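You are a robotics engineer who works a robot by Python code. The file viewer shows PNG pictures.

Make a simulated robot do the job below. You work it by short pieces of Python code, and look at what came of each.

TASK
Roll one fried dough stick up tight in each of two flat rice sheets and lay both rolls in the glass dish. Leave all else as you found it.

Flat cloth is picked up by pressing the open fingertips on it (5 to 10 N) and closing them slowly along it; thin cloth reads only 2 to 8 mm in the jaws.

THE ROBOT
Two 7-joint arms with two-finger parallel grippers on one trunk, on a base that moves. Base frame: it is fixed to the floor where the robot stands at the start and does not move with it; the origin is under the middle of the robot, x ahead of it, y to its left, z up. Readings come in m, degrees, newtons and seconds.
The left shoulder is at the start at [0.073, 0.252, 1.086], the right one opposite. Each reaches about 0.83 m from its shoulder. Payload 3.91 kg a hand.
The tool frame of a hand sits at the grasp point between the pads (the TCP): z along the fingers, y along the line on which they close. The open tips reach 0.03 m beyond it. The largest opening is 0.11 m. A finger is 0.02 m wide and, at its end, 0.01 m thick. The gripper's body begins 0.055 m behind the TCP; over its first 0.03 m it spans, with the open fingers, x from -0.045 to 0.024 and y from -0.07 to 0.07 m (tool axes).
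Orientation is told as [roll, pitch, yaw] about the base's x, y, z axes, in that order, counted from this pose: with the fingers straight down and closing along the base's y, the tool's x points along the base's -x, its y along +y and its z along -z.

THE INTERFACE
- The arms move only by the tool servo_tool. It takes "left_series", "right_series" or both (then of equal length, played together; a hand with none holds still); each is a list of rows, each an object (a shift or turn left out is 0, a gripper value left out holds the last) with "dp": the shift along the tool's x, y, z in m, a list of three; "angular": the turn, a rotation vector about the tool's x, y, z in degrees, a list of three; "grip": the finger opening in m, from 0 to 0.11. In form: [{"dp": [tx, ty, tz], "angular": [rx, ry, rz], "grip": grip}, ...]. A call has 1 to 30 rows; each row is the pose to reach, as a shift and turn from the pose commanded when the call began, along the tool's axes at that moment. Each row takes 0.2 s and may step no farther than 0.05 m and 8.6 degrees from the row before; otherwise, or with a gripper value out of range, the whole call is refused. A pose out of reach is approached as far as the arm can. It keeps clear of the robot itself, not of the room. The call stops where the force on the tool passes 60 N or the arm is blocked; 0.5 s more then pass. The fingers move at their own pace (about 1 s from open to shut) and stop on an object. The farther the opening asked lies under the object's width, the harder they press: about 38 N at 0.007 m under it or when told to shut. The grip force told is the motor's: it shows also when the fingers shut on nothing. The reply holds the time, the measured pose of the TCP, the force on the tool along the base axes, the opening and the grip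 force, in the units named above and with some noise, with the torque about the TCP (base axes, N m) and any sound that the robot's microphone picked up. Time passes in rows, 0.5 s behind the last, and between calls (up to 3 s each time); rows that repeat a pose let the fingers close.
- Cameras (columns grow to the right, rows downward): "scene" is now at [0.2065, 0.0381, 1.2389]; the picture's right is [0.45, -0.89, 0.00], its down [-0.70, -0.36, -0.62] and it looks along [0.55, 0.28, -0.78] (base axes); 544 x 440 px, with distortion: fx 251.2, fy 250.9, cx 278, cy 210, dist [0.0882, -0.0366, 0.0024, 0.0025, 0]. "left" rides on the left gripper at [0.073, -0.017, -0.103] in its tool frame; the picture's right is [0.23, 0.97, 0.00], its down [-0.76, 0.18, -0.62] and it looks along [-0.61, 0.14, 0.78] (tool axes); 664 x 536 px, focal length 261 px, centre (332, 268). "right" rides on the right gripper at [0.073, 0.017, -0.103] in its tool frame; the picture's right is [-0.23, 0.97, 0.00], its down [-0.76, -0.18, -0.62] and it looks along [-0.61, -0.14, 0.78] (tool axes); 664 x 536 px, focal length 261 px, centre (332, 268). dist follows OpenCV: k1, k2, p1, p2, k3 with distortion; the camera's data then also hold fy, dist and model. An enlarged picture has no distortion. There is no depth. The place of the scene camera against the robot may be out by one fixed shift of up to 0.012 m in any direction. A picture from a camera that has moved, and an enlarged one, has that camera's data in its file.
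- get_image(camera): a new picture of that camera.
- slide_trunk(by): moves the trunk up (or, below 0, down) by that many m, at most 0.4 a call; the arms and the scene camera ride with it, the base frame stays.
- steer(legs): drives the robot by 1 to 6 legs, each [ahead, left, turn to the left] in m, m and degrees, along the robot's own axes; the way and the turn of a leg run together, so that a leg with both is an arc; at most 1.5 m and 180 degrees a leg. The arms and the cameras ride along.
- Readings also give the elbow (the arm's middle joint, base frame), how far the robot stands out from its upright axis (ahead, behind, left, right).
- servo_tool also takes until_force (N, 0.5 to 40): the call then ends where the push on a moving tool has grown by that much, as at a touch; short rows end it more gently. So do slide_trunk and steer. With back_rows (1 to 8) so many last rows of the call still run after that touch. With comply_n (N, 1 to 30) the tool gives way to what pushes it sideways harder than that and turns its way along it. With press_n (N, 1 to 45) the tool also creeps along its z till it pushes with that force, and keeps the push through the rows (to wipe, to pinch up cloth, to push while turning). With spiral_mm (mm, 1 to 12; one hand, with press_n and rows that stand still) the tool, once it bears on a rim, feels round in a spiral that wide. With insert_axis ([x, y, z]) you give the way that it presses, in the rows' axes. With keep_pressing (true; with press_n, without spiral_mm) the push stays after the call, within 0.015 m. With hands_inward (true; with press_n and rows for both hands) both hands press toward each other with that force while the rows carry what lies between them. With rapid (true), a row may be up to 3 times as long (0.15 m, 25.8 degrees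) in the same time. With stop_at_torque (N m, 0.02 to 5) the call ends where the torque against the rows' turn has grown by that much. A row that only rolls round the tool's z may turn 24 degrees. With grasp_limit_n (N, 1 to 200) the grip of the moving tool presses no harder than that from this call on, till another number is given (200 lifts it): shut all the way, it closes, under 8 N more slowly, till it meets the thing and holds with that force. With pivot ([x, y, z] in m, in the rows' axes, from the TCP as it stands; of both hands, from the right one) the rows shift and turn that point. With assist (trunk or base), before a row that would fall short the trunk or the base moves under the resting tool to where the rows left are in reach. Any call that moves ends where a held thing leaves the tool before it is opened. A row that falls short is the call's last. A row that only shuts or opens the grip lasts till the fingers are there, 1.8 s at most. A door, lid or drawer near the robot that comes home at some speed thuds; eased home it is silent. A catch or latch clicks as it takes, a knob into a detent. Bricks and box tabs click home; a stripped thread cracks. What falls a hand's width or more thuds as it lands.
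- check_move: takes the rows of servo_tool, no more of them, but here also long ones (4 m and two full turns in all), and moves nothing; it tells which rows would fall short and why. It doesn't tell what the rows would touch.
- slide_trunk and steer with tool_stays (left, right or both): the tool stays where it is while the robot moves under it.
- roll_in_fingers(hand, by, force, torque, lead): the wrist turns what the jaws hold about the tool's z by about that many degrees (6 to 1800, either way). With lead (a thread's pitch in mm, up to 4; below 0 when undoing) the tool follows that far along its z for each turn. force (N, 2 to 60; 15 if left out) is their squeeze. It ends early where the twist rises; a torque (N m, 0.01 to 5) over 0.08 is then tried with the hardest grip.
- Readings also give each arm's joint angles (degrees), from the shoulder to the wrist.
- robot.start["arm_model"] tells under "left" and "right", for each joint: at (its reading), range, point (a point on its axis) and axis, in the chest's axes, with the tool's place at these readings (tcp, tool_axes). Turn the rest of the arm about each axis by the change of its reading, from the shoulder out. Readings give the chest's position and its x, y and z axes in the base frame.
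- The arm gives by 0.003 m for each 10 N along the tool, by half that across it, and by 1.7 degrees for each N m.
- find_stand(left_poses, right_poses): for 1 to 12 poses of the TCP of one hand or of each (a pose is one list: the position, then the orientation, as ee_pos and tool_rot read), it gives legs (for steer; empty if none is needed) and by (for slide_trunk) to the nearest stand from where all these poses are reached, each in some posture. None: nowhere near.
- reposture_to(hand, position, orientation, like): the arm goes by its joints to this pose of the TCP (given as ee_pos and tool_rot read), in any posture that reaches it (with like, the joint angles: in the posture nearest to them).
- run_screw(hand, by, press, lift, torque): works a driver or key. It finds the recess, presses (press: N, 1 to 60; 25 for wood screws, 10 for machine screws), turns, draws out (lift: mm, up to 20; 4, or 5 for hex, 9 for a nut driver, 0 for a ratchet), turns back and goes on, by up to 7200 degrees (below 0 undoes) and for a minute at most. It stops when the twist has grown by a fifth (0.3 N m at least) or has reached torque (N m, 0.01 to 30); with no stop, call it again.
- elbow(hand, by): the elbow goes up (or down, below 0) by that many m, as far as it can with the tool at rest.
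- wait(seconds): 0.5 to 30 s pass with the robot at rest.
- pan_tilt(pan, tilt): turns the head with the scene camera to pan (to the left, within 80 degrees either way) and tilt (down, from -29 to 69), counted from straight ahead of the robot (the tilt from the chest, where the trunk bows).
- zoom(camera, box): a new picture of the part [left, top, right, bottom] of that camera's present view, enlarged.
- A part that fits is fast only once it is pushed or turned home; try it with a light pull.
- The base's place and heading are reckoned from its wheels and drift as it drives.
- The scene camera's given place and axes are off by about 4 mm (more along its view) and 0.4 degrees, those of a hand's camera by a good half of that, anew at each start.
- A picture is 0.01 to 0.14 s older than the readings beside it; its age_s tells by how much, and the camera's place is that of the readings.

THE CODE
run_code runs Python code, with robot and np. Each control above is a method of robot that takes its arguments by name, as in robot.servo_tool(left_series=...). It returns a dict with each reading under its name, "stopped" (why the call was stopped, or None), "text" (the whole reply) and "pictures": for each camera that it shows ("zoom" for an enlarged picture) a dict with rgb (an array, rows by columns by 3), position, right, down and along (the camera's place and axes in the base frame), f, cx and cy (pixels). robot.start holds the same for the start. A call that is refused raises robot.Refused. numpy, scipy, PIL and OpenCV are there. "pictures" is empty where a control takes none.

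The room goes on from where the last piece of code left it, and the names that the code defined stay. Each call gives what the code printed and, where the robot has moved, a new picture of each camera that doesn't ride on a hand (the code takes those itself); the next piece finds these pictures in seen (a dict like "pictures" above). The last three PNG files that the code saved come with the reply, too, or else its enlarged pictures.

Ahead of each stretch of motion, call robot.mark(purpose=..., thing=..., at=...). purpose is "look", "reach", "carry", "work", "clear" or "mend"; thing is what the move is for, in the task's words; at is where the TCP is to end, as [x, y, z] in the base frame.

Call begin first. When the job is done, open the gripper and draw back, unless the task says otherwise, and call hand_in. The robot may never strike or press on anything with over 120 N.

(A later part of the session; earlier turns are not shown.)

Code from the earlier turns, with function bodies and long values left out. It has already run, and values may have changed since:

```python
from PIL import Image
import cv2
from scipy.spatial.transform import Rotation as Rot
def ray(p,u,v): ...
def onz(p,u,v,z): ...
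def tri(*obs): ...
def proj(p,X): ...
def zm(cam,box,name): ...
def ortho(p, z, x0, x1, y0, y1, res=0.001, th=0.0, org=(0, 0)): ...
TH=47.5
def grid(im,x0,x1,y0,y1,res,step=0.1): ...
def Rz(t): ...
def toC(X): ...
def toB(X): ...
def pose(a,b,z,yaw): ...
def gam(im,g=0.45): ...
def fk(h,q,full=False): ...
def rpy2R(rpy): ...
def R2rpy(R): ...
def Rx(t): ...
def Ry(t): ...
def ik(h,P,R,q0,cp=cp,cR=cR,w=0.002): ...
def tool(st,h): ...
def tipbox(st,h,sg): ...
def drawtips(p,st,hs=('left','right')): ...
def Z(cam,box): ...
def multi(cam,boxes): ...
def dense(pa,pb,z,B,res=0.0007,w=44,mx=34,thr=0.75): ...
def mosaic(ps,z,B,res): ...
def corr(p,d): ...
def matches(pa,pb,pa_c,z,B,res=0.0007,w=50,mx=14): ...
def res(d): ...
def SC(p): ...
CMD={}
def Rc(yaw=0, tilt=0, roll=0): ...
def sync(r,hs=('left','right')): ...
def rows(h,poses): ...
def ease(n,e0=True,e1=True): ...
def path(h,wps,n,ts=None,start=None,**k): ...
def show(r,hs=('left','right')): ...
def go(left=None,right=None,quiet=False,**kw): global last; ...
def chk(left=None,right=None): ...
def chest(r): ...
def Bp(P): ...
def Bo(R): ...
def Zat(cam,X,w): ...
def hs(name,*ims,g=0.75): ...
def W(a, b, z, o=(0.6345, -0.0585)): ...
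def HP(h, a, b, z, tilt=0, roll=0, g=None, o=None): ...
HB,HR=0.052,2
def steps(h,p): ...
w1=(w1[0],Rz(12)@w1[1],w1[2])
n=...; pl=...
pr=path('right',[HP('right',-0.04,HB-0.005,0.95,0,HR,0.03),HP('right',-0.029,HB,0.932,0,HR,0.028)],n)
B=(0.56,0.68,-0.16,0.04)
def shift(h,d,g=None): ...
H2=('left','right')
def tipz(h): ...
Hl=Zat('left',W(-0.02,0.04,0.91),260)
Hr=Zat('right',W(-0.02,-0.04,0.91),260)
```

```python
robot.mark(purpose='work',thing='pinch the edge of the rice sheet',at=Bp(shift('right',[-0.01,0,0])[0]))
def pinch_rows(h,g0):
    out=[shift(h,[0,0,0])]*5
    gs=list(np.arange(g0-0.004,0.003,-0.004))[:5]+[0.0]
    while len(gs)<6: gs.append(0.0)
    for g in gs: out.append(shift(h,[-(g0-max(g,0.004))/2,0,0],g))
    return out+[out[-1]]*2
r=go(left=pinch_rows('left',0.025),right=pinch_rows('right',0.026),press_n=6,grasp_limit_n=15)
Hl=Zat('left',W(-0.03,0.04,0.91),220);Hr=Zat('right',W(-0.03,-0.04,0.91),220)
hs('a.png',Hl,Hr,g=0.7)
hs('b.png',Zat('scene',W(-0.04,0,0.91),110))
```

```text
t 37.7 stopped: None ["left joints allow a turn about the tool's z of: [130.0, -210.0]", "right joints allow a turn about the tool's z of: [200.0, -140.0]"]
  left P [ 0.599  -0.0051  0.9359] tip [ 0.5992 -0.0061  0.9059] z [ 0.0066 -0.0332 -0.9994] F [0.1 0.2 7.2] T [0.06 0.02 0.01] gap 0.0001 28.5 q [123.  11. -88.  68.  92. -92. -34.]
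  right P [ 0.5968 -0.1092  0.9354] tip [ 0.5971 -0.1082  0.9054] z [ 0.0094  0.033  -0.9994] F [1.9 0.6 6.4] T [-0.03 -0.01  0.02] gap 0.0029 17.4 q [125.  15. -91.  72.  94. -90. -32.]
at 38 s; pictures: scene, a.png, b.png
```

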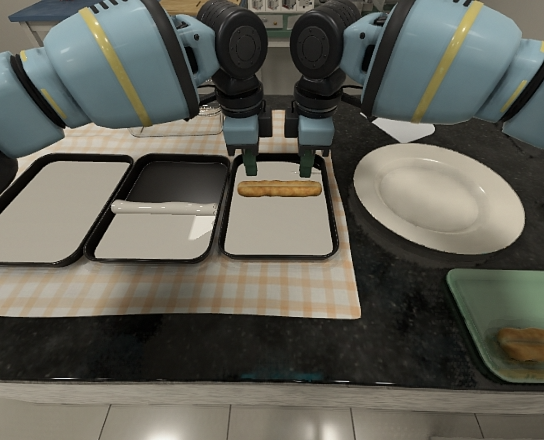

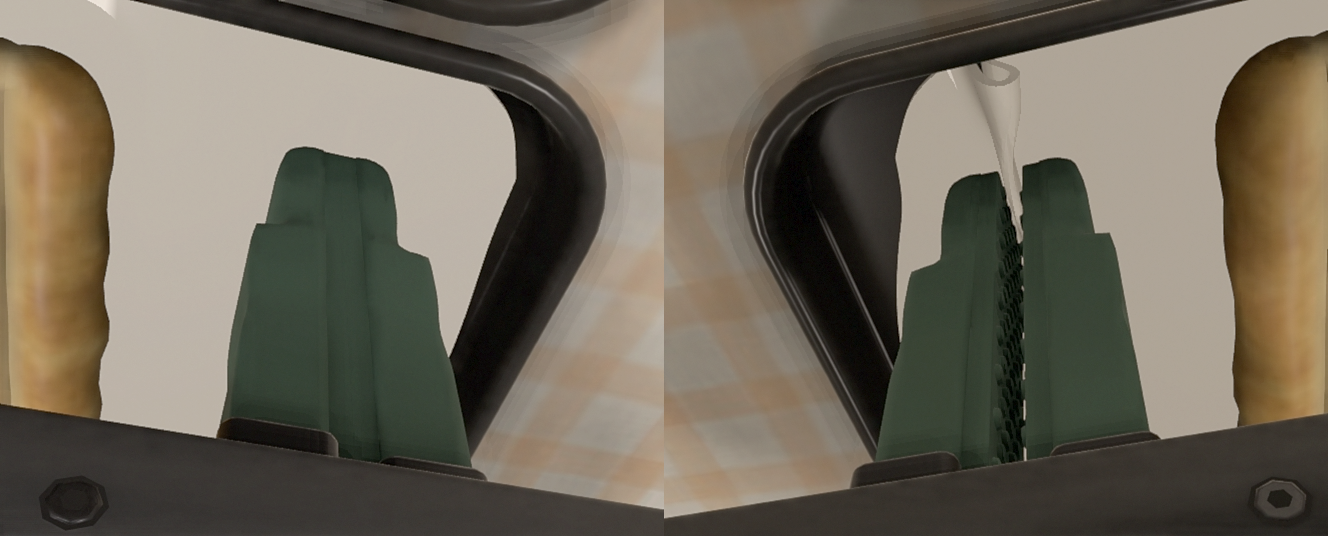

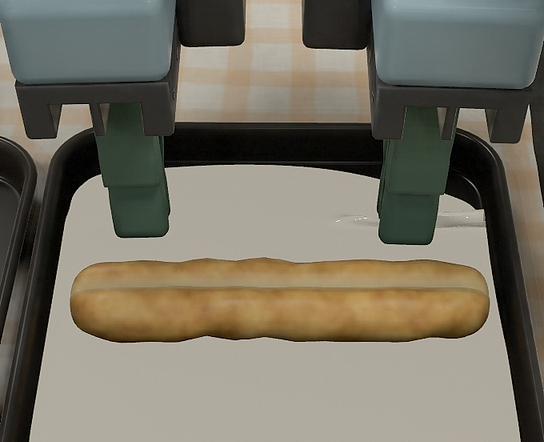

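```python
robot.mark(purpose='mend',thing='pinch the edge of the rice sheet again',at=Bp(shift('left',[0.009,0,0])[0]))
r=go(left=[shift('left',[0,0,0.003]),shift('left',[0.002,0,0.007]),shift('left',[0.006,0,0.008],0.031),shift('left',[0.009,0,0.007],0.031),shift('left',[0.009,0,0.006],0.031)],grasp_limit_n=200)
show(r,['right'])
Hl=Zat('left',W(-0.03,0.04,0.91),220);Hr=Zat('right',W(-0.03,-0.06,0.91),130)
hs('a.png',Hl,Hr,g=0.7)
Sz=Zat('scene',W(-0.04,0,0.91),110)
B=(0.56,0.68,-0.16,0.04)
Image.fromarray(np.hstack([grid(gam(ortho(p,0.906,*B,0.00025,TH),0.6),*B,0.00025,0.01) for p in (Hl,Sz)])).save('o.png')
```

```text
t 39.2 stopped: None ["left joints allow a turn about the tool's z of: [130.0, -140.0]"]
  left P [ 0.6066 -0.0048  0.9379] tip [ 0.6067 -0.0058  0.9079] z [ 0.0031 -0.0332 -0.9994] F [ 0.  -0.5  0.5] T [-0.03 -0.03  0.01] gap 0.0311 0.1 q [123.  10. -87.  64.  92. -92. -36.]
t 39.2 stopped: None ["left joints allow a turn about the tool's z of: [130.0, -140.0]"]
  right P [ 0.5969 -0.1092  0.9352] tip [ 0.5971 -0.1083  0.9052] z [ 0.0076  0.0313 -0.9995] F [0.1 0.5 6.4] T [ 0.    0.04 -0.01] gap 0.0029 16.8 q [125.  15. -91.  72.  94. -90. -32.]
at 39 s; pictures: scene, a.png, o.png
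```

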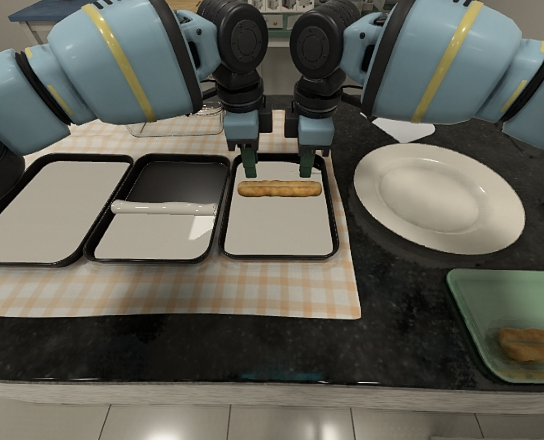

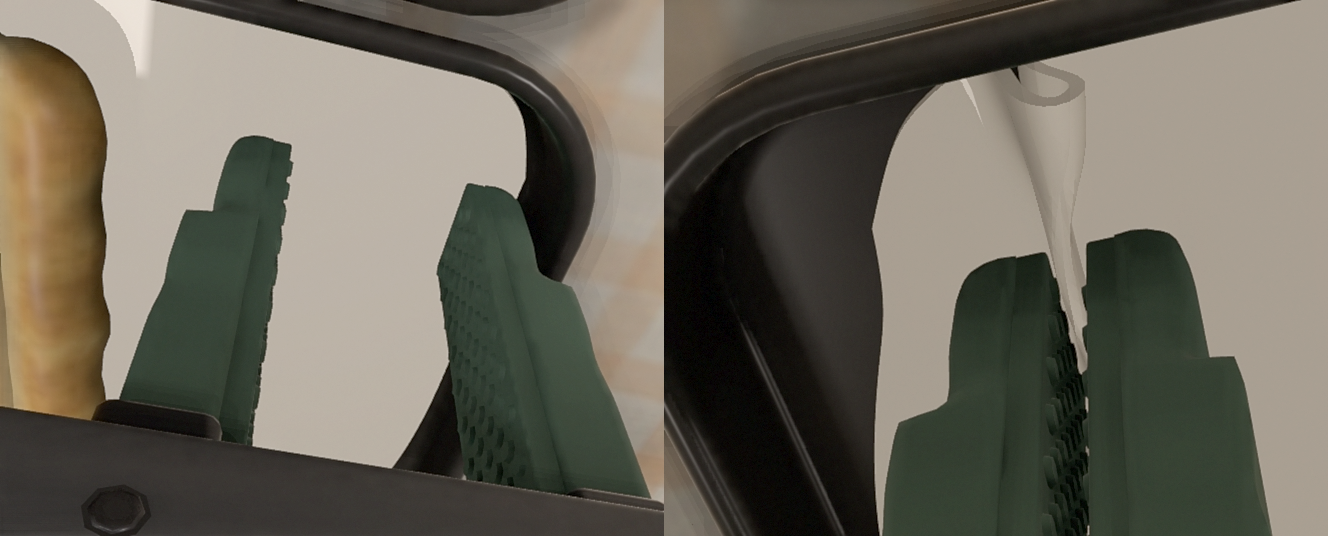

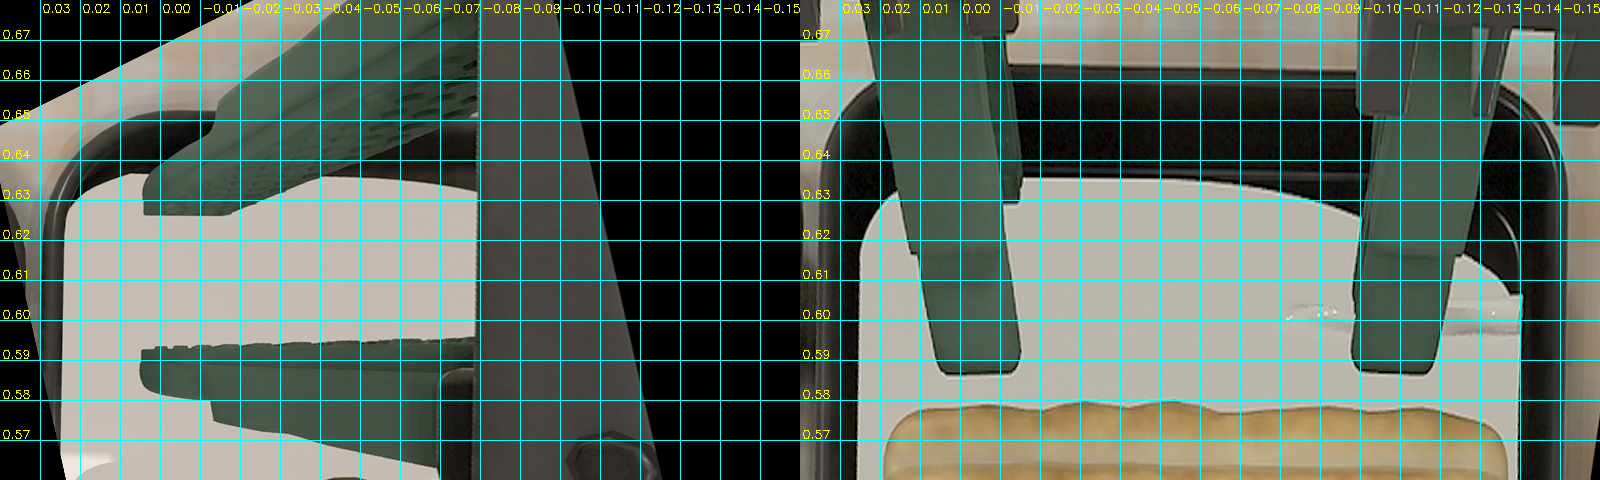

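```python
sync(last,['left'])
def tilted(h,d,t,g=None):
    P,R,_=CMD[h];T=P+0.03*R[:,2]+np.array(d,float);R2=Ry(t)@R
    return (T-0.03*R2[:,2],R2,g)
g0=0.031
p=[tilted('left',[0,0,-0.001],0.3),tilted('left',[0,0,-0.002],0.6)]+[tilted('left',[0,0,-0.002],0.6)]*5
for g in list(np.arange(g0-0.0034,0.003,-0.0034))+[0.0]:
    p.append(tilted('left',[-(g0-max(g,0.003))*0.4,0,-0.002],0.6,g))
p+=[p[-1]]*2
r=go(left=p,press_n=8,grasp_limit_n=15)
show(r,['right'])
Hl=Zat('left',W(-0.03,0.06,0.91),170);Hr=Zat('right',W(-0.03,-0.06,0.91),170)
hs('a.png',Hl,Hr,g=0.7)
hs('b.png',Zat('scene',W(-0.04,0,0.91),110))
```

```text
t 47.7 stopped: None ["left joints allow a turn about the tool's z of: [130.0, -200.0]"]
  left P [ 0.5977 -0.0049  0.935 ] tip [ 0.5974 -0.0059  0.905 ] z [-0.009  -0.0348 -0.9994] F [ 0.6 -1.2  7.8] T [ 0.06 -0.02 -0.01] gap 0.0001 3.3 q [122.  11. -86.  67.  92. -93. -34.]
t 47.7 stopped: None ["left joints allow a turn about the tool's z of: [130.0, -200.0]"]
  right P [ 0.5967 -0.1093  0.9354] tip [ 0.597  -0.1084  0.9054] z [ 0.0093  0.0312 -0.9995] F [1.2 0.6 6.4] T [ 0.    0.03 -0.01] gap 0.0029 16.8 q [125.  15. -91.  72.  94. -90. -32.]
at 48 s; pictures: scene, a.png, b.png
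```

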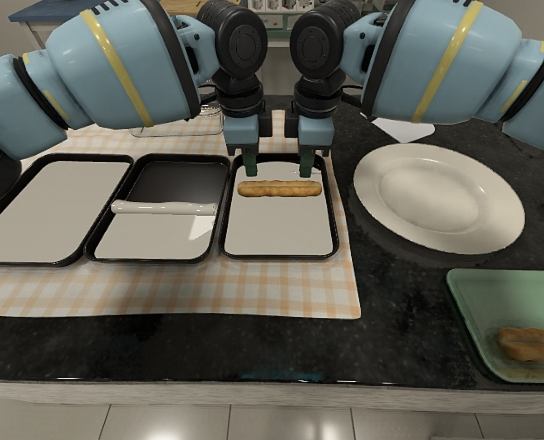

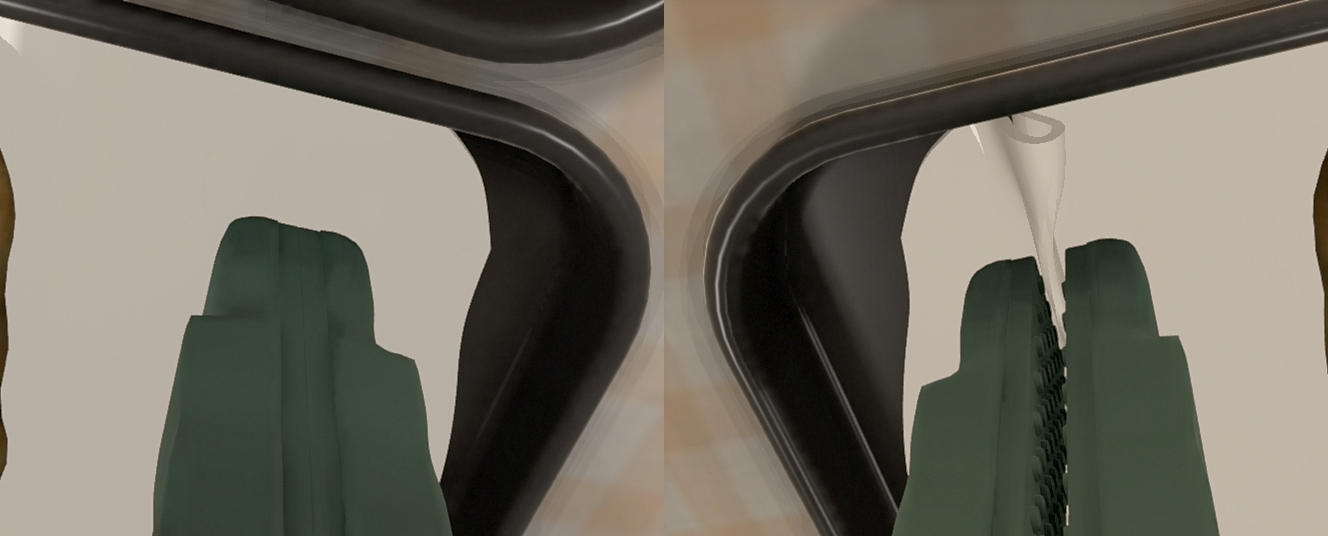

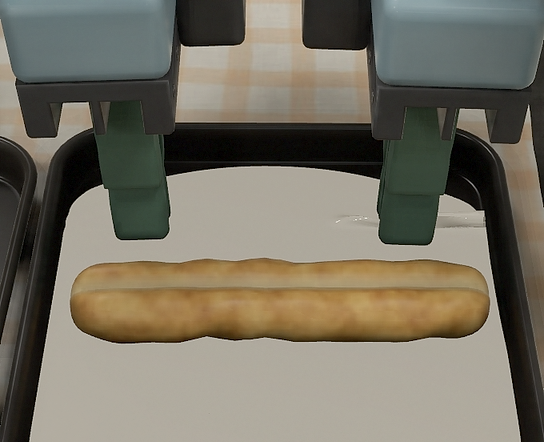

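```python
robot.mark(purpose='mend',thing='pinch the edge of the rice sheet again',at=Bp(shift('left',[0.005,0,0.006])[0]))
pl=[tilted('left',[0,0,0.005],0.2),tilted('left',[0,0,0.010],0.4),tilted('left',[0.002,0,0.012],0.4),tilted('left',[0.005,0,0.012],0.4,0.036),tilted('left',[0.005,0,0.012],0.4,0.036),tilted('left',[0.005,0,0.012],0.4,0.036)]
pr=[shift('right',[0,0,z]) for z in (0.002,0.005,0.009,0.012,0.014,0.015)]
r=go(left=pl,right=pr)
sync(r)
Hl=Zat('left',W(-0.03,0.04,0.91),220);Hr=Zat('right',W(-0.03,-0.05,0.915),220)
hs('a.png',Hl,Hr,g=0.9)
Sz=Zat('scene',W(-0.04,0,0.91),100);hs('b.png',Sz,g=1)
B=(0.56,0.68,-0.16,0.04)
Image.fromarray(np.hstack([grid(gam(ortho(p,0.906,*B,0.00025,TH),0.8),*B,0.00025,0.01) for p in (Hl,Sz)])).save('o.png')
```

```text
t 49.2 stopped: None ["left joints allow a turn about the tool's z of: [130.0, -210.0]", "right joints allow a turn about the tool's z of: [150.0, -140.0]"]
  left P [ 0.6038 -0.0057  0.9446] tip [ 0.6032 -0.0067  0.9146] z [-0.0181 -0.0346 -0.9992] F [-0.4 -0.3 -0.4] T [ 0.01 -0.    0.02] gap 0.0359 0.0 q [123.  10. -86.  65.  92. -94. -36.]
  right P [ 0.5973 -0.1102  0.9465] tip [ 0.5975 -0.1093  0.9165] z [ 0.0058  0.0296 -0.9995] F [ 0.2  0.3 -0.8] T [0.01 0.02 0.  ] gap 0.0029 16.7 q [126.  15. -90.  71.  95. -91. -33.]
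at 49 s; pictures: scene, a.png, b.png, o.png
```

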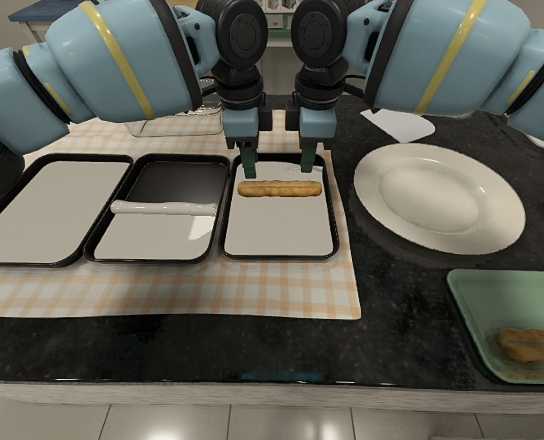

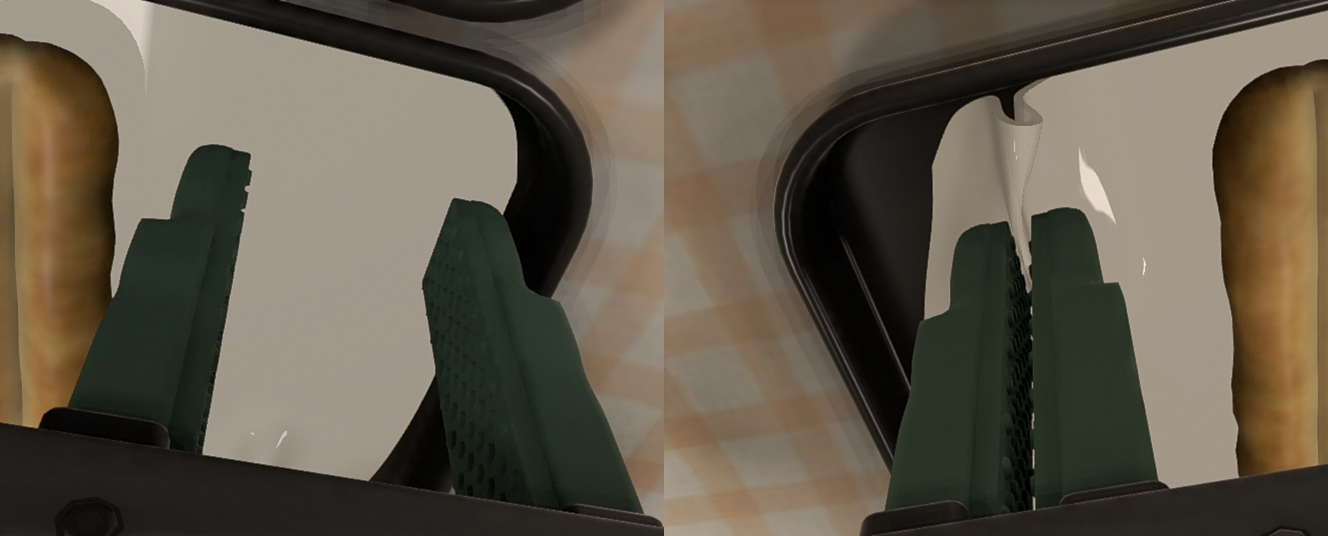

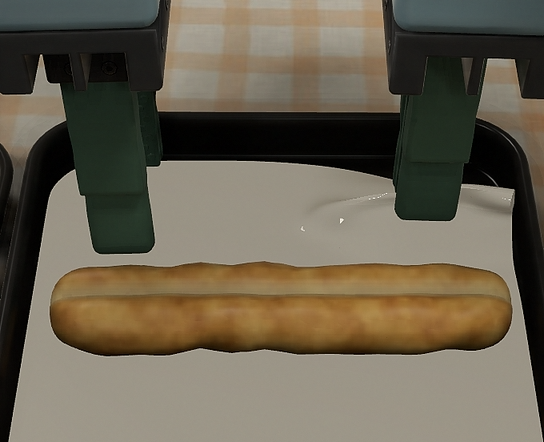

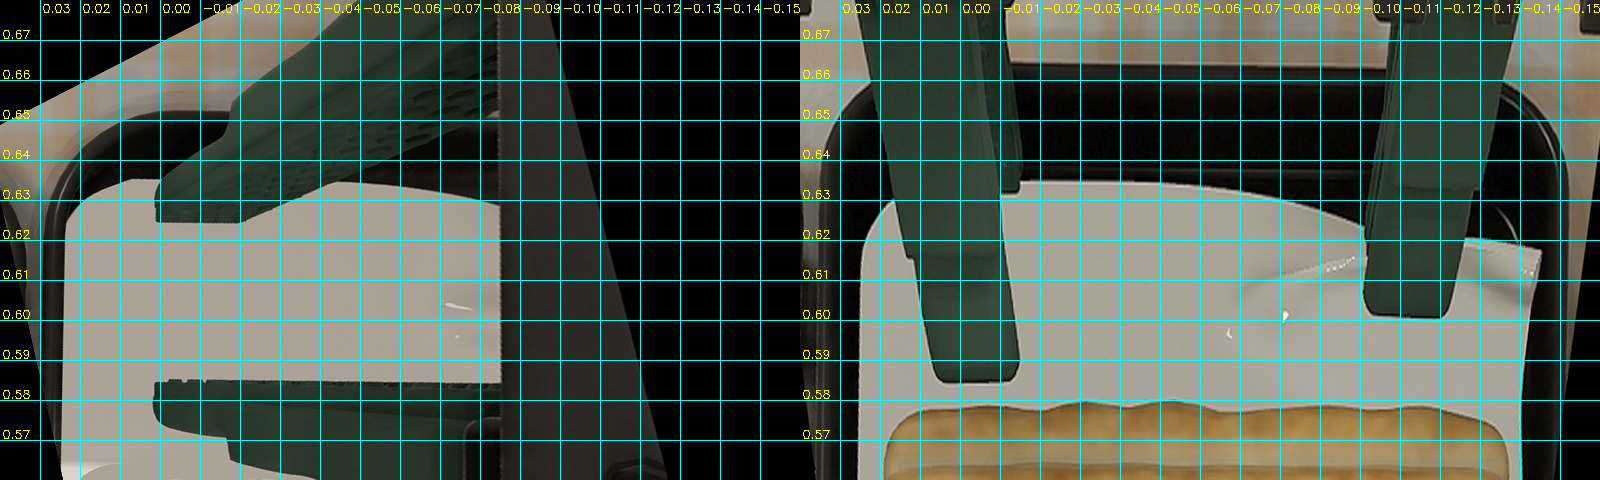

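```python
robot.mark(purpose='work',thing='lift the edge of the rice sheet',at=Bp(HP('right',-0.062,0.048,0.946,0,HR)[0]))
r=go(right=path('right',[HP('right',-0.047,0.05,0.935,0,HR),HP('right',-0.062,0.048,0.946,0,HR)],8))
def views(a=-0.04,z=0.92,w=260,ws=110,b=0.04):
    global Hl,Hr,Sz
    Hl=Zat('left',W(a,b,z),w);Hr=Zat('right',W(a,-b,z),w);Sz=Zat('scene',W(a,0,z),ws)
    hs('a.png',Hl,Hr,g=0.9);Image.fromarray(cv2.resize(Sz['rgb'],None,fx=1.8,fy=1.8,interpolation=cv2.INTER_CUBIC)).save('b.png')
views()
```

```text
t 51.0 stopped: None ["right joints allow a turn about the tool's z of: [150.0, -140.0]"]
  right P [ 0.5719 -0.1066  0.9762] tip [ 0.5718 -0.1055  0.9462] z [-0.003   0.0384 -0.9993] F [-0.2 -0.2 -0.1] T [0.01 0.02 0.  ] gap 0.0029 16.8 q [128.  17. -88.  78.  97. -94. -28.]
at 51 s; pictures: scene, a.png, b.png
```

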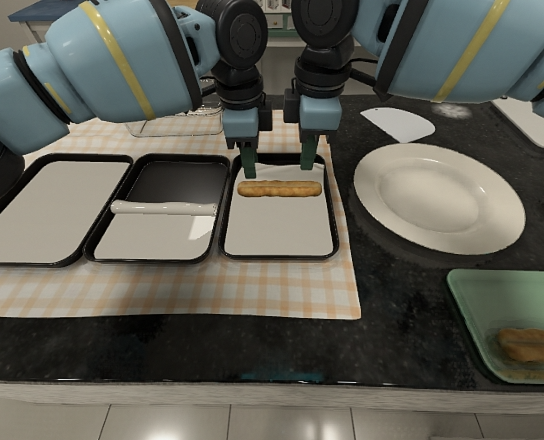

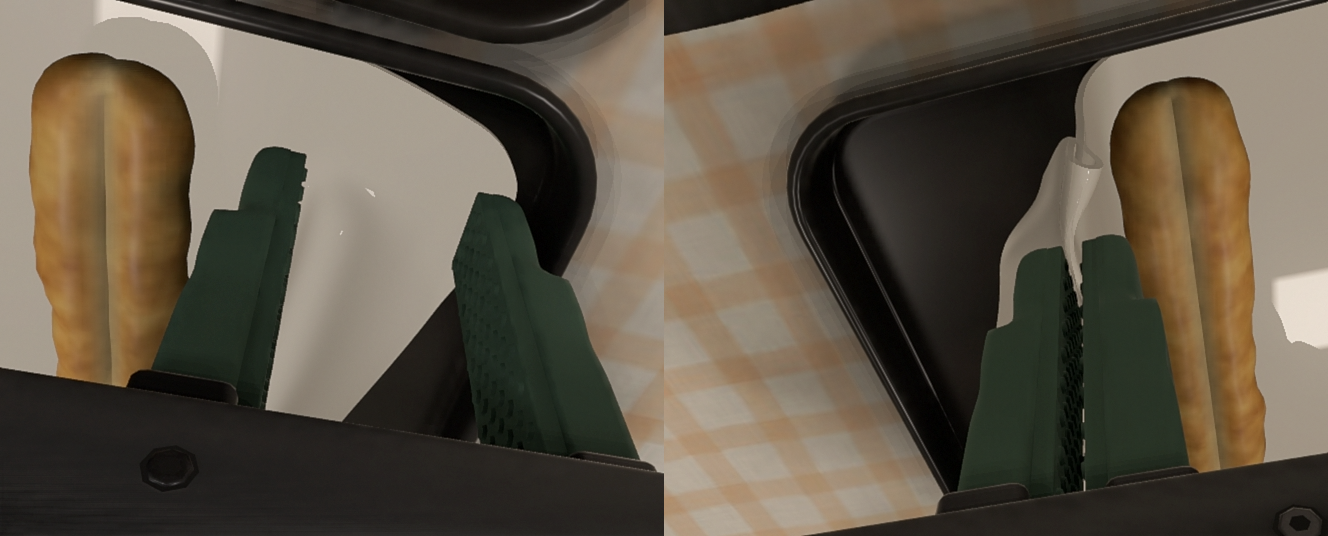

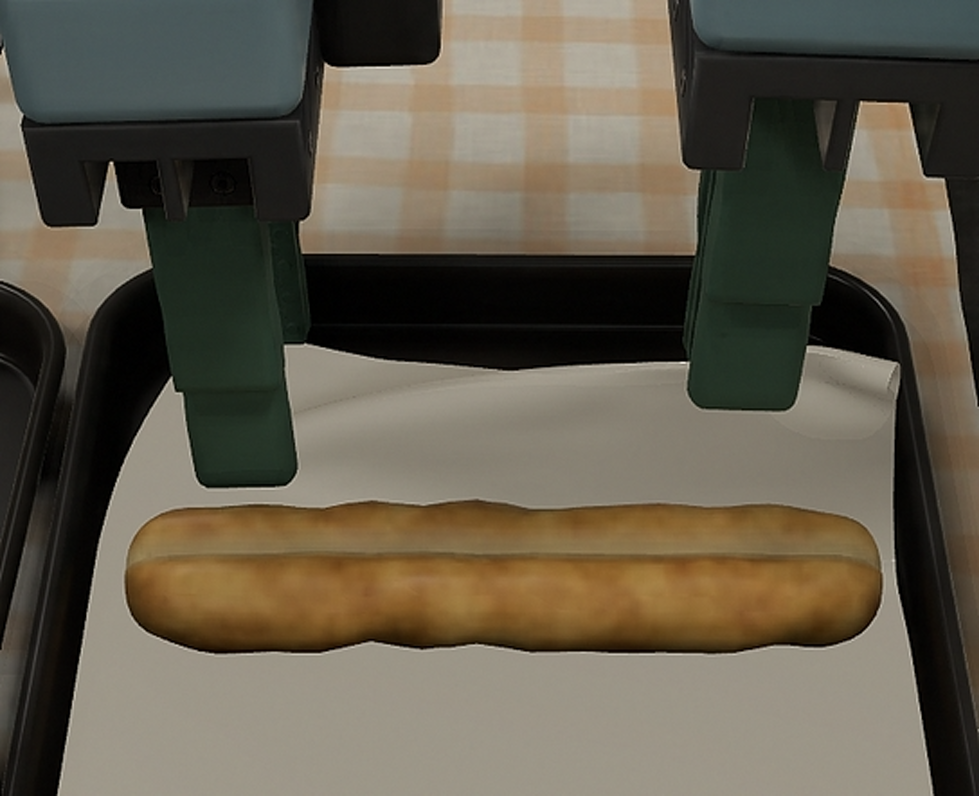

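```python
Hl=Zat('left',W(-0.03,0.05,0.91),170)
B=(0.55,0.65,-0.07,0.04)
Image.fromarray(np.hstack([grid(gam(ortho(p,0.907,*B,0.00016,TH),1.0),*B,0.00016,0.01) for p in (Hl,Sz)])).save('o.png')
print(toC(Hl['position']));show(last,['left'])
```

```text
[0.5894 0.0719 1.0427]
t 51.0 stopped: None ["right joints allow a turn about the tool's z of: [150.0, -140.0]"]
  left P [ 0.6036 -0.0057  0.9444] tip [ 0.6031 -0.0067  0.9144] z [-0.0181 -0.0346 -0.9992] F [-0.4  0.   0.3] T [0.03 0.01 0.  ] gap 0.0359 0.0 q [123.  10. -86.  65.  92. -94. -36.]
at 51 s; pictures: o.png
```

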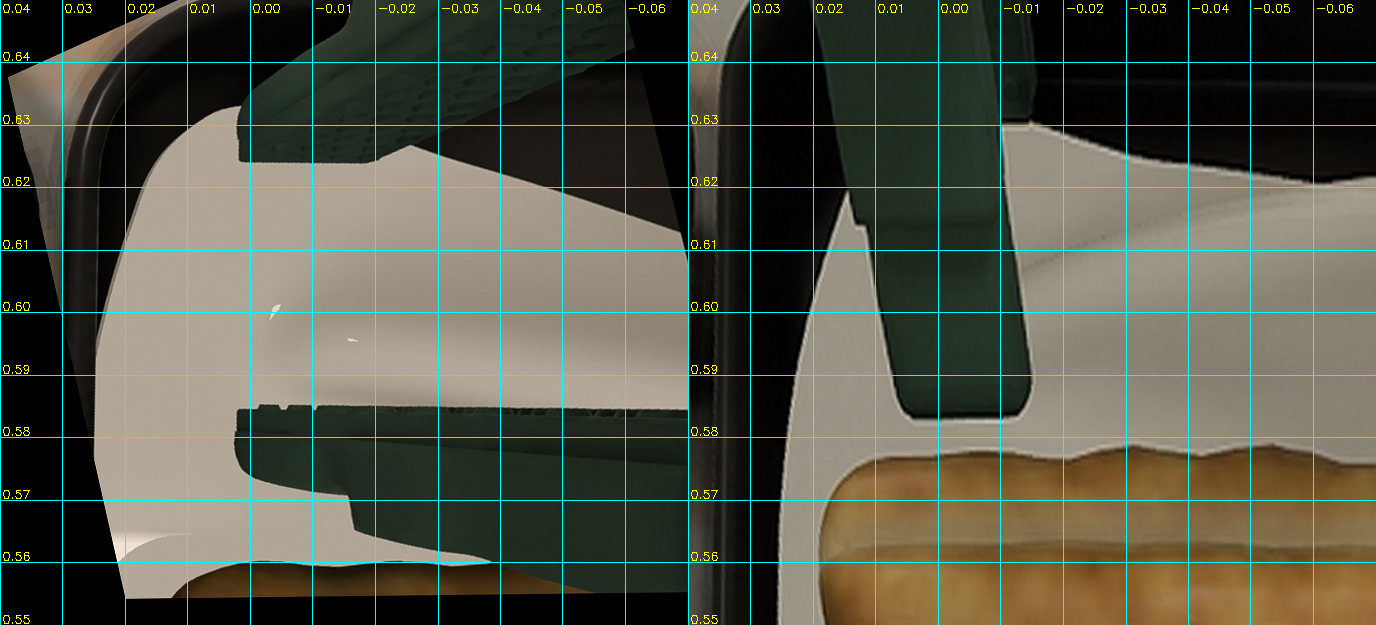

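```python
robot.mark(purpose='mend',thing='pinch the ridge of the rice sheet',at=Bp(HP('left',-0.033,0.051,0.905,0,1)[0]))
p=[HP('left',-0.032,0.051,z,0,1,0.032) for z in (0.912,0.909,0.9065,0.9055)]
p+=[p[-1]]*3
g0=0.032
for g in list(np.arange(g0-0.004,0.003,-0.004))+[0.0]:
    p.append(HP('left',-0.032-(g0-max(g,0.003))*0.15,0.051,0.9055,0,1,g))
p+=[p[-1]]*2
r=go(left=p[:4],quiet=True)
r=go(left=p[4:],press_n=7,grasp_limit_n=15)
views(w=200)
```

```text
t 60.3 stopped: None ["left joints allow a turn about the tool's z of: [130.0, -200.0]"]
  left P [ 0.5979 -0.005   0.9355] tip [ 0.5978 -0.0056  0.9055] z [-0.0019 -0.0192 -0.9998] F [-0.2  0.4  6.7] T [ 0.03  0.01 -0.04] gap 0.003 16.3 q [122.  10. -86.  67.  91. -94. -34.]
at 60 s; pictures: scene, a.png, b.png
```

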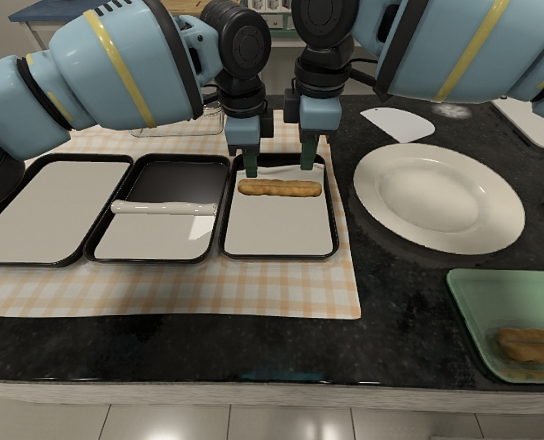

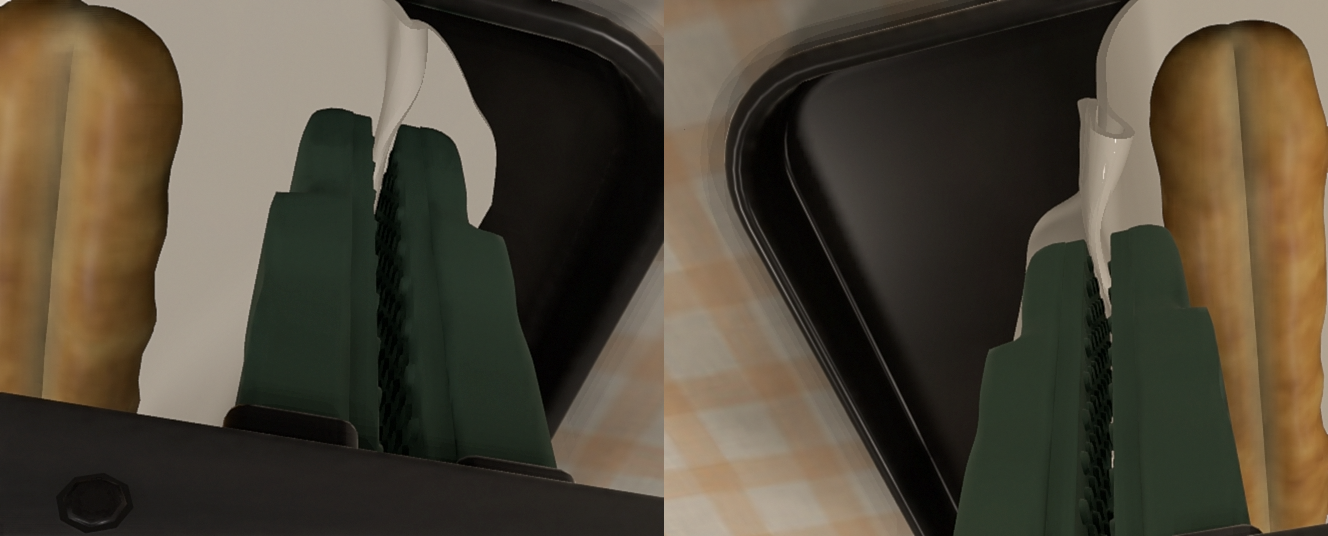

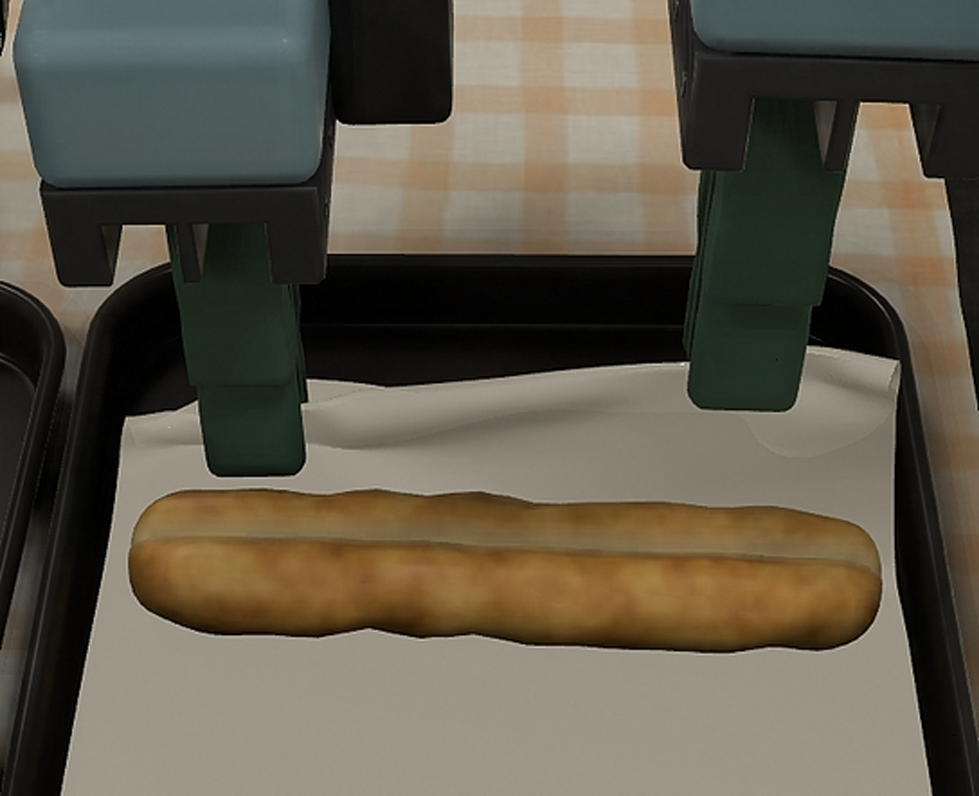

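```python
robot.mark(purpose='work',thing='fold the rice sheet over the dough stick',at=Bp(HP('right',-0.09,0.051,0.936,-10,HR)[0]))
P,R,g=CMD['left'];CMD['left']=(P+np.array([0,0,-0.0035]),R,g)
pl=path('left',[HP('left',-0.042,0.051,0.922,0,HR),HP('left',-0.063,0.051,0.942,-2,HR),HP('left',-0.088,0.051,0.937,-10,HR)],13)
pr=path('right',[HP('right',-0.063,0.049,0.946,0,HR),HP('right',-0.069,0.050,0.945,-2,HR),HP('right',-0.090,0.051,0.937,-10,HR)],13,ts=[0,0.28,0.66,1])
r=go(left=pl,right=pr)
views(a=-0.085,w=260)
```

```text
t 63.2 stopped: None ["left joints allow a turn about the tool's z of: [150.0, -190.0]", "right joints allow a turn about the tool's z of: [150.0, -150.0]"]
  left P [ 0.5426 -0.0054  0.9651] tip [ 0.5478 -0.0065  0.9356] z [ 0.1713 -0.0342 -0.9846] F [ 0.6  0.1 -1.1] T [0.02 0.03 0.01] gap 0.003 15.8 q [124.  19. -84.  93.  85. -92. -18.]
  right P [ 0.5383 -0.1096  0.9664] tip [ 0.5433 -0.1085  0.9368] z [ 0.1669  0.039  -0.9852] F [-0.  -0.6  0.1] T [0.   0.07 0.04] gap 0.0029 17.0 q [128.  23. -90.  96.  89. -88. -17.]
at 63 s; pictures: scene, a.png, b.png
```

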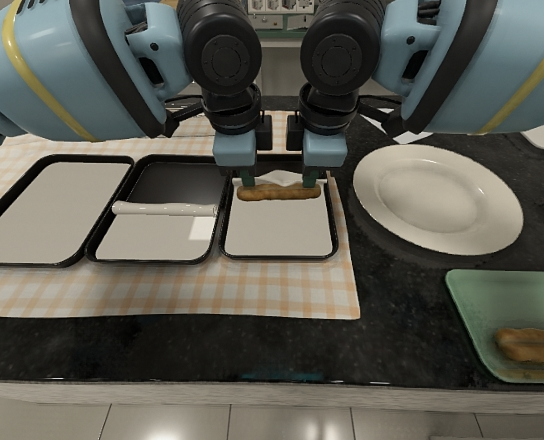

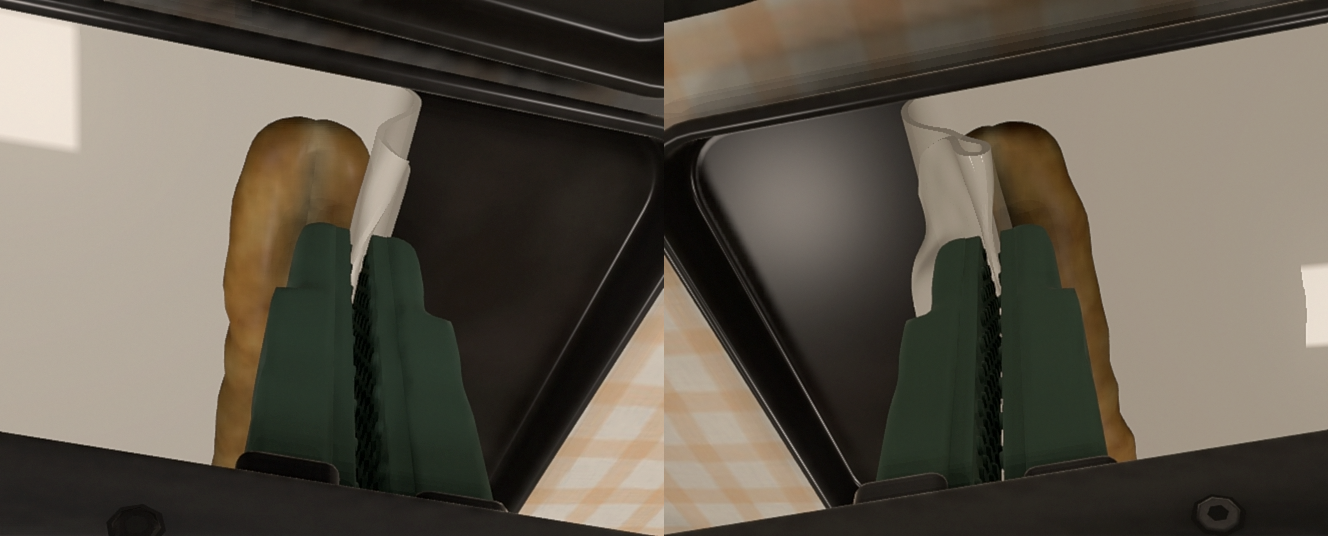

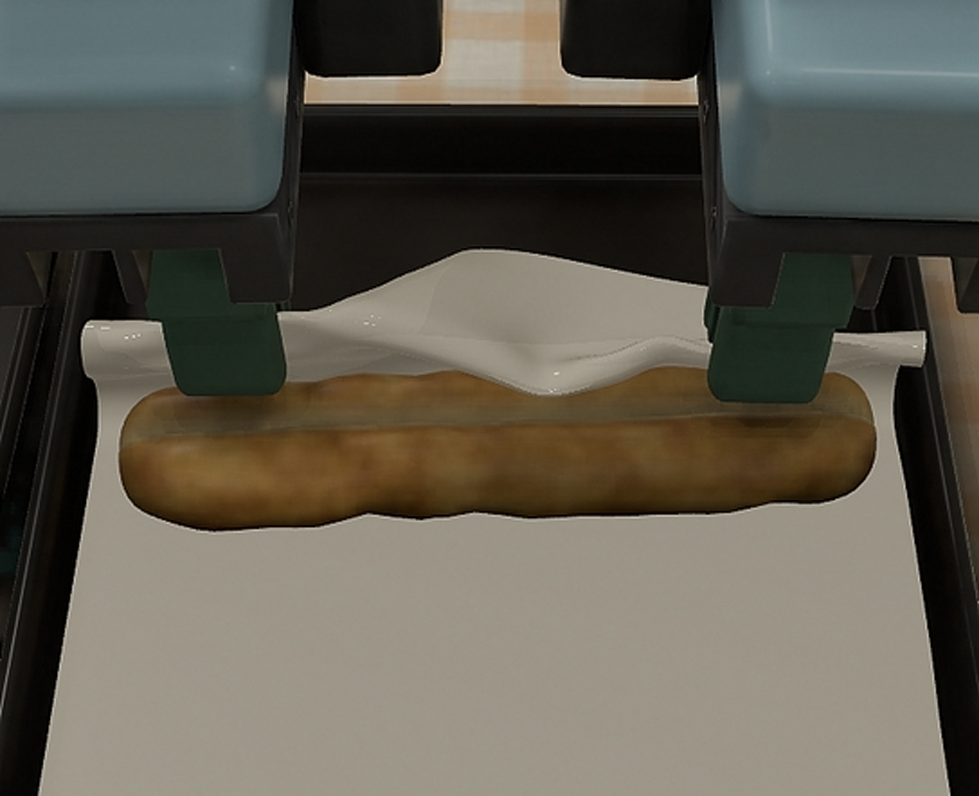

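```python
B=(0.40,0.65,-0.16,0.04)
FL=robot.get_image(camera='left')['pictures']['left'];FR=robot.get_image(camera='right')['pictures']['right'];SF=SC(Z('scene',[205,145,365,275]))
B2=(0.49,0.59,-0.16,0.04)
Image.fromarray(np.vstack([np.hstack([grid(gam(ortho(p,0.917,*B2,0.00025,TH),0.8),*B2,0.00025,0.01) for p in ps]) for ps in ((Hl,Hr),(Sz,SF))])).save('o.png')
print(toC(Hl['position']),toC(Hr['position']))
hs('a.png',Zat('left',[0.545,0.015,0.925],115),Zat('right',[0.545,-0.135,0.925],115),g=0.9)
Image.fromarray(np.hstack([grid(gam(ortho(p,0.907,*B,0.0005,TH),0.7),*B,0.0005,0.02) for p in (FL,FR,SF)])).save('b.png')
```

```text
[0.5098 0.0703 1.0622] [ 0.5047 -0.1864  1.0623]
at 63 s; pictures: o.png, a.png, b.png
```

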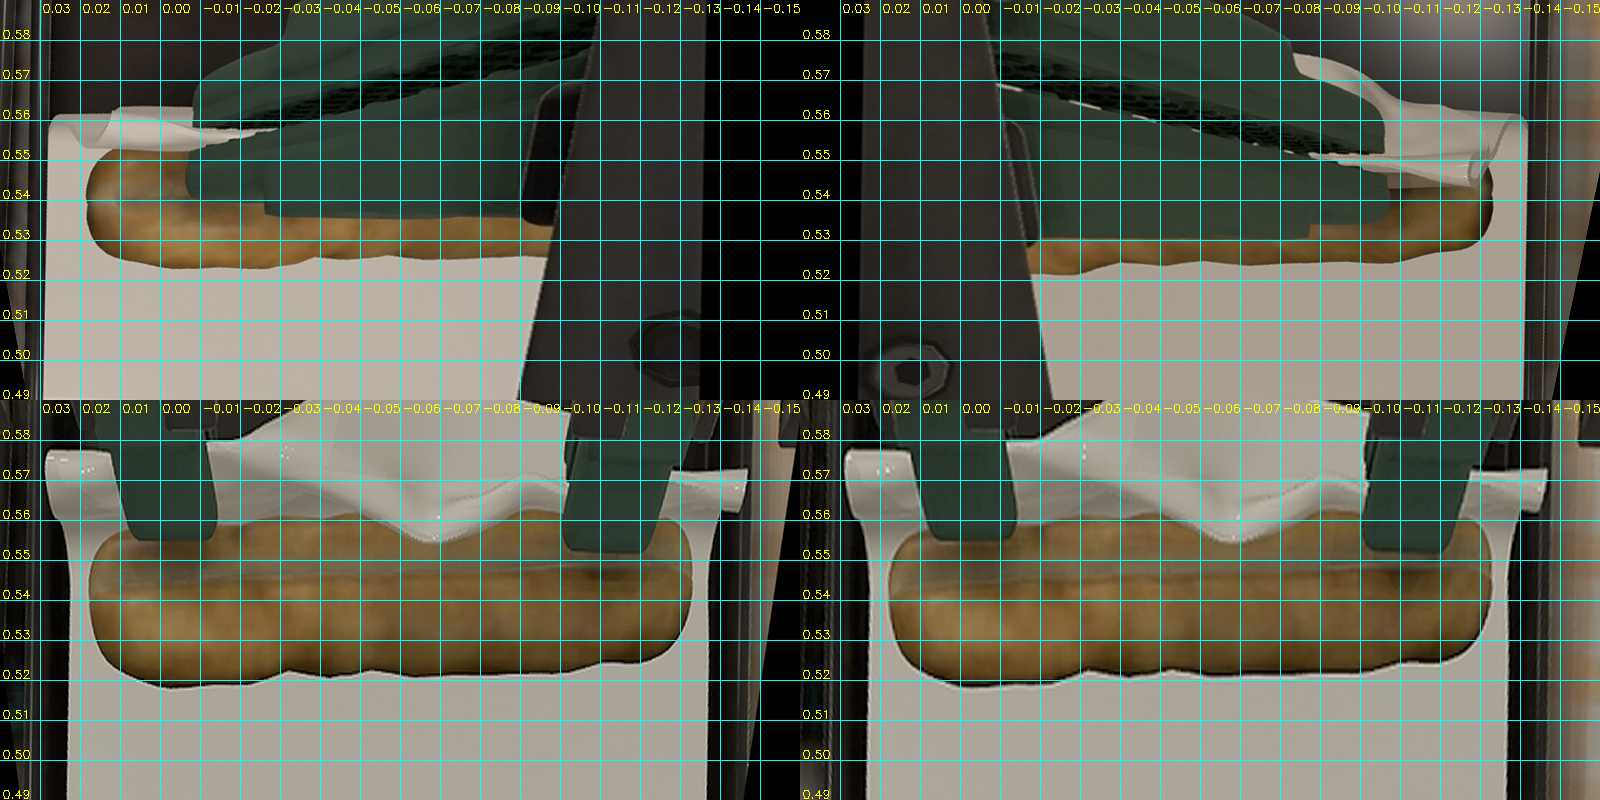

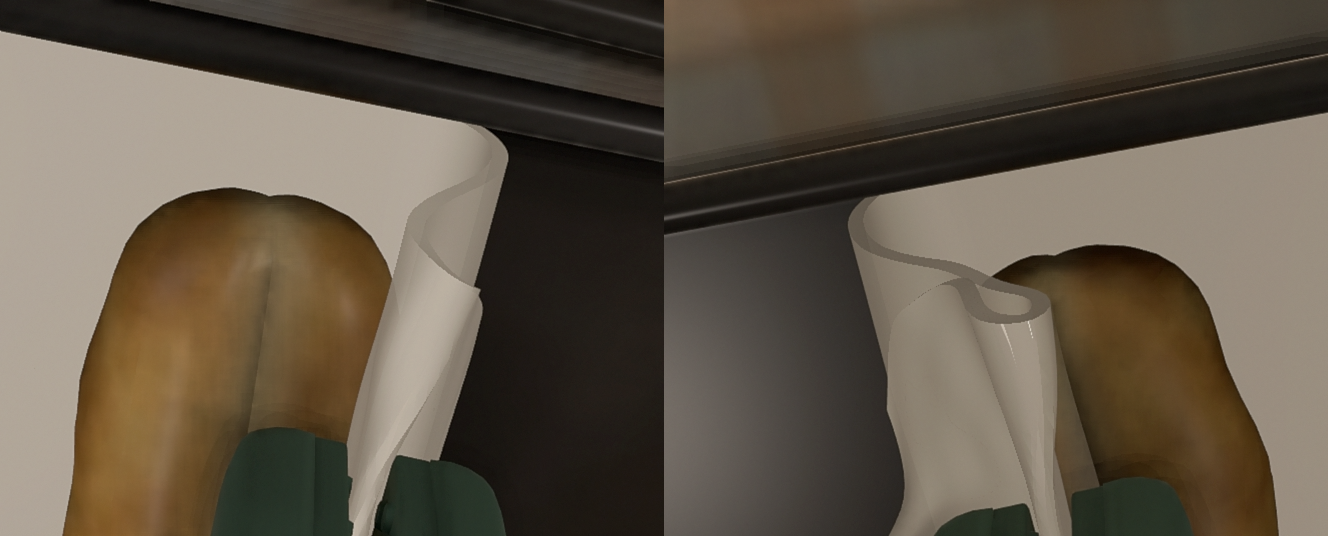

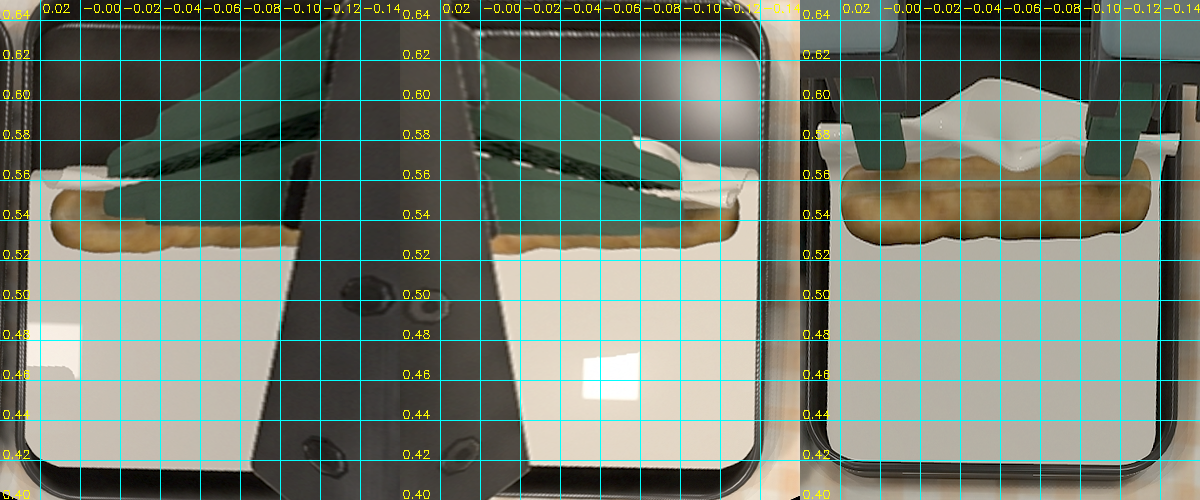

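```python
robot.mark(purpose='work',thing='fold the rice sheet over the dough stick',at=Bp(HP('right',-0.116,0.053,0.934,-25,HR)[0]))
pl=path('left',[HP('left',-0.100,0.052,0.938,-17,HR),HP('left',-0.114,0.053,0.935,-25,HR)],9)
pr=path('right',[HP('right',-0.102,0.052,0.937,-17,HR),HP('right',-0.117,0.053,0.934,-25,HR)],9)
r=go(left=pl,right=pr)
views(a=-0.10,w=200,b=0.06)
Image.fromarray(np.hstack([grid(gam(ortho(p,0.917,*B2,0.00025,TH),0.8),*B2,0.00025,0.01) for p in (Hl,Hr)])).save('o.png')
```

```text
t 65.3 stopped: None ["left joints allow a turn about the tool's z of: [170.0, -190.0]", "right joints allow a turn about the tool's z of: [190.0, -170.0]"]
  left P [ 0.5076 -0.0018  0.9613] tip [ 0.5202 -0.003   0.9341] z [ 0.4201 -0.0378 -0.9067] F [ 0.1 -1.7  0.1] T [0.01 0.04 0.02] gap 0.003 16.1 q [126.  23. -88. 111.  71. -89.  -3.]
  right P [ 0.5037 -0.1105  0.9614] tip [ 0.5162 -0.1095  0.9342] z [ 0.4178  0.0332 -0.908 ] F [ 0.7 -0.6  0.8] T [0.01 0.02 0.03] gap 0.0029 16.7 q [130.  27. -93. 114.  74. -85.  -1.]
at 65 s; pictures: scene, a.png, b.png, o.png
```

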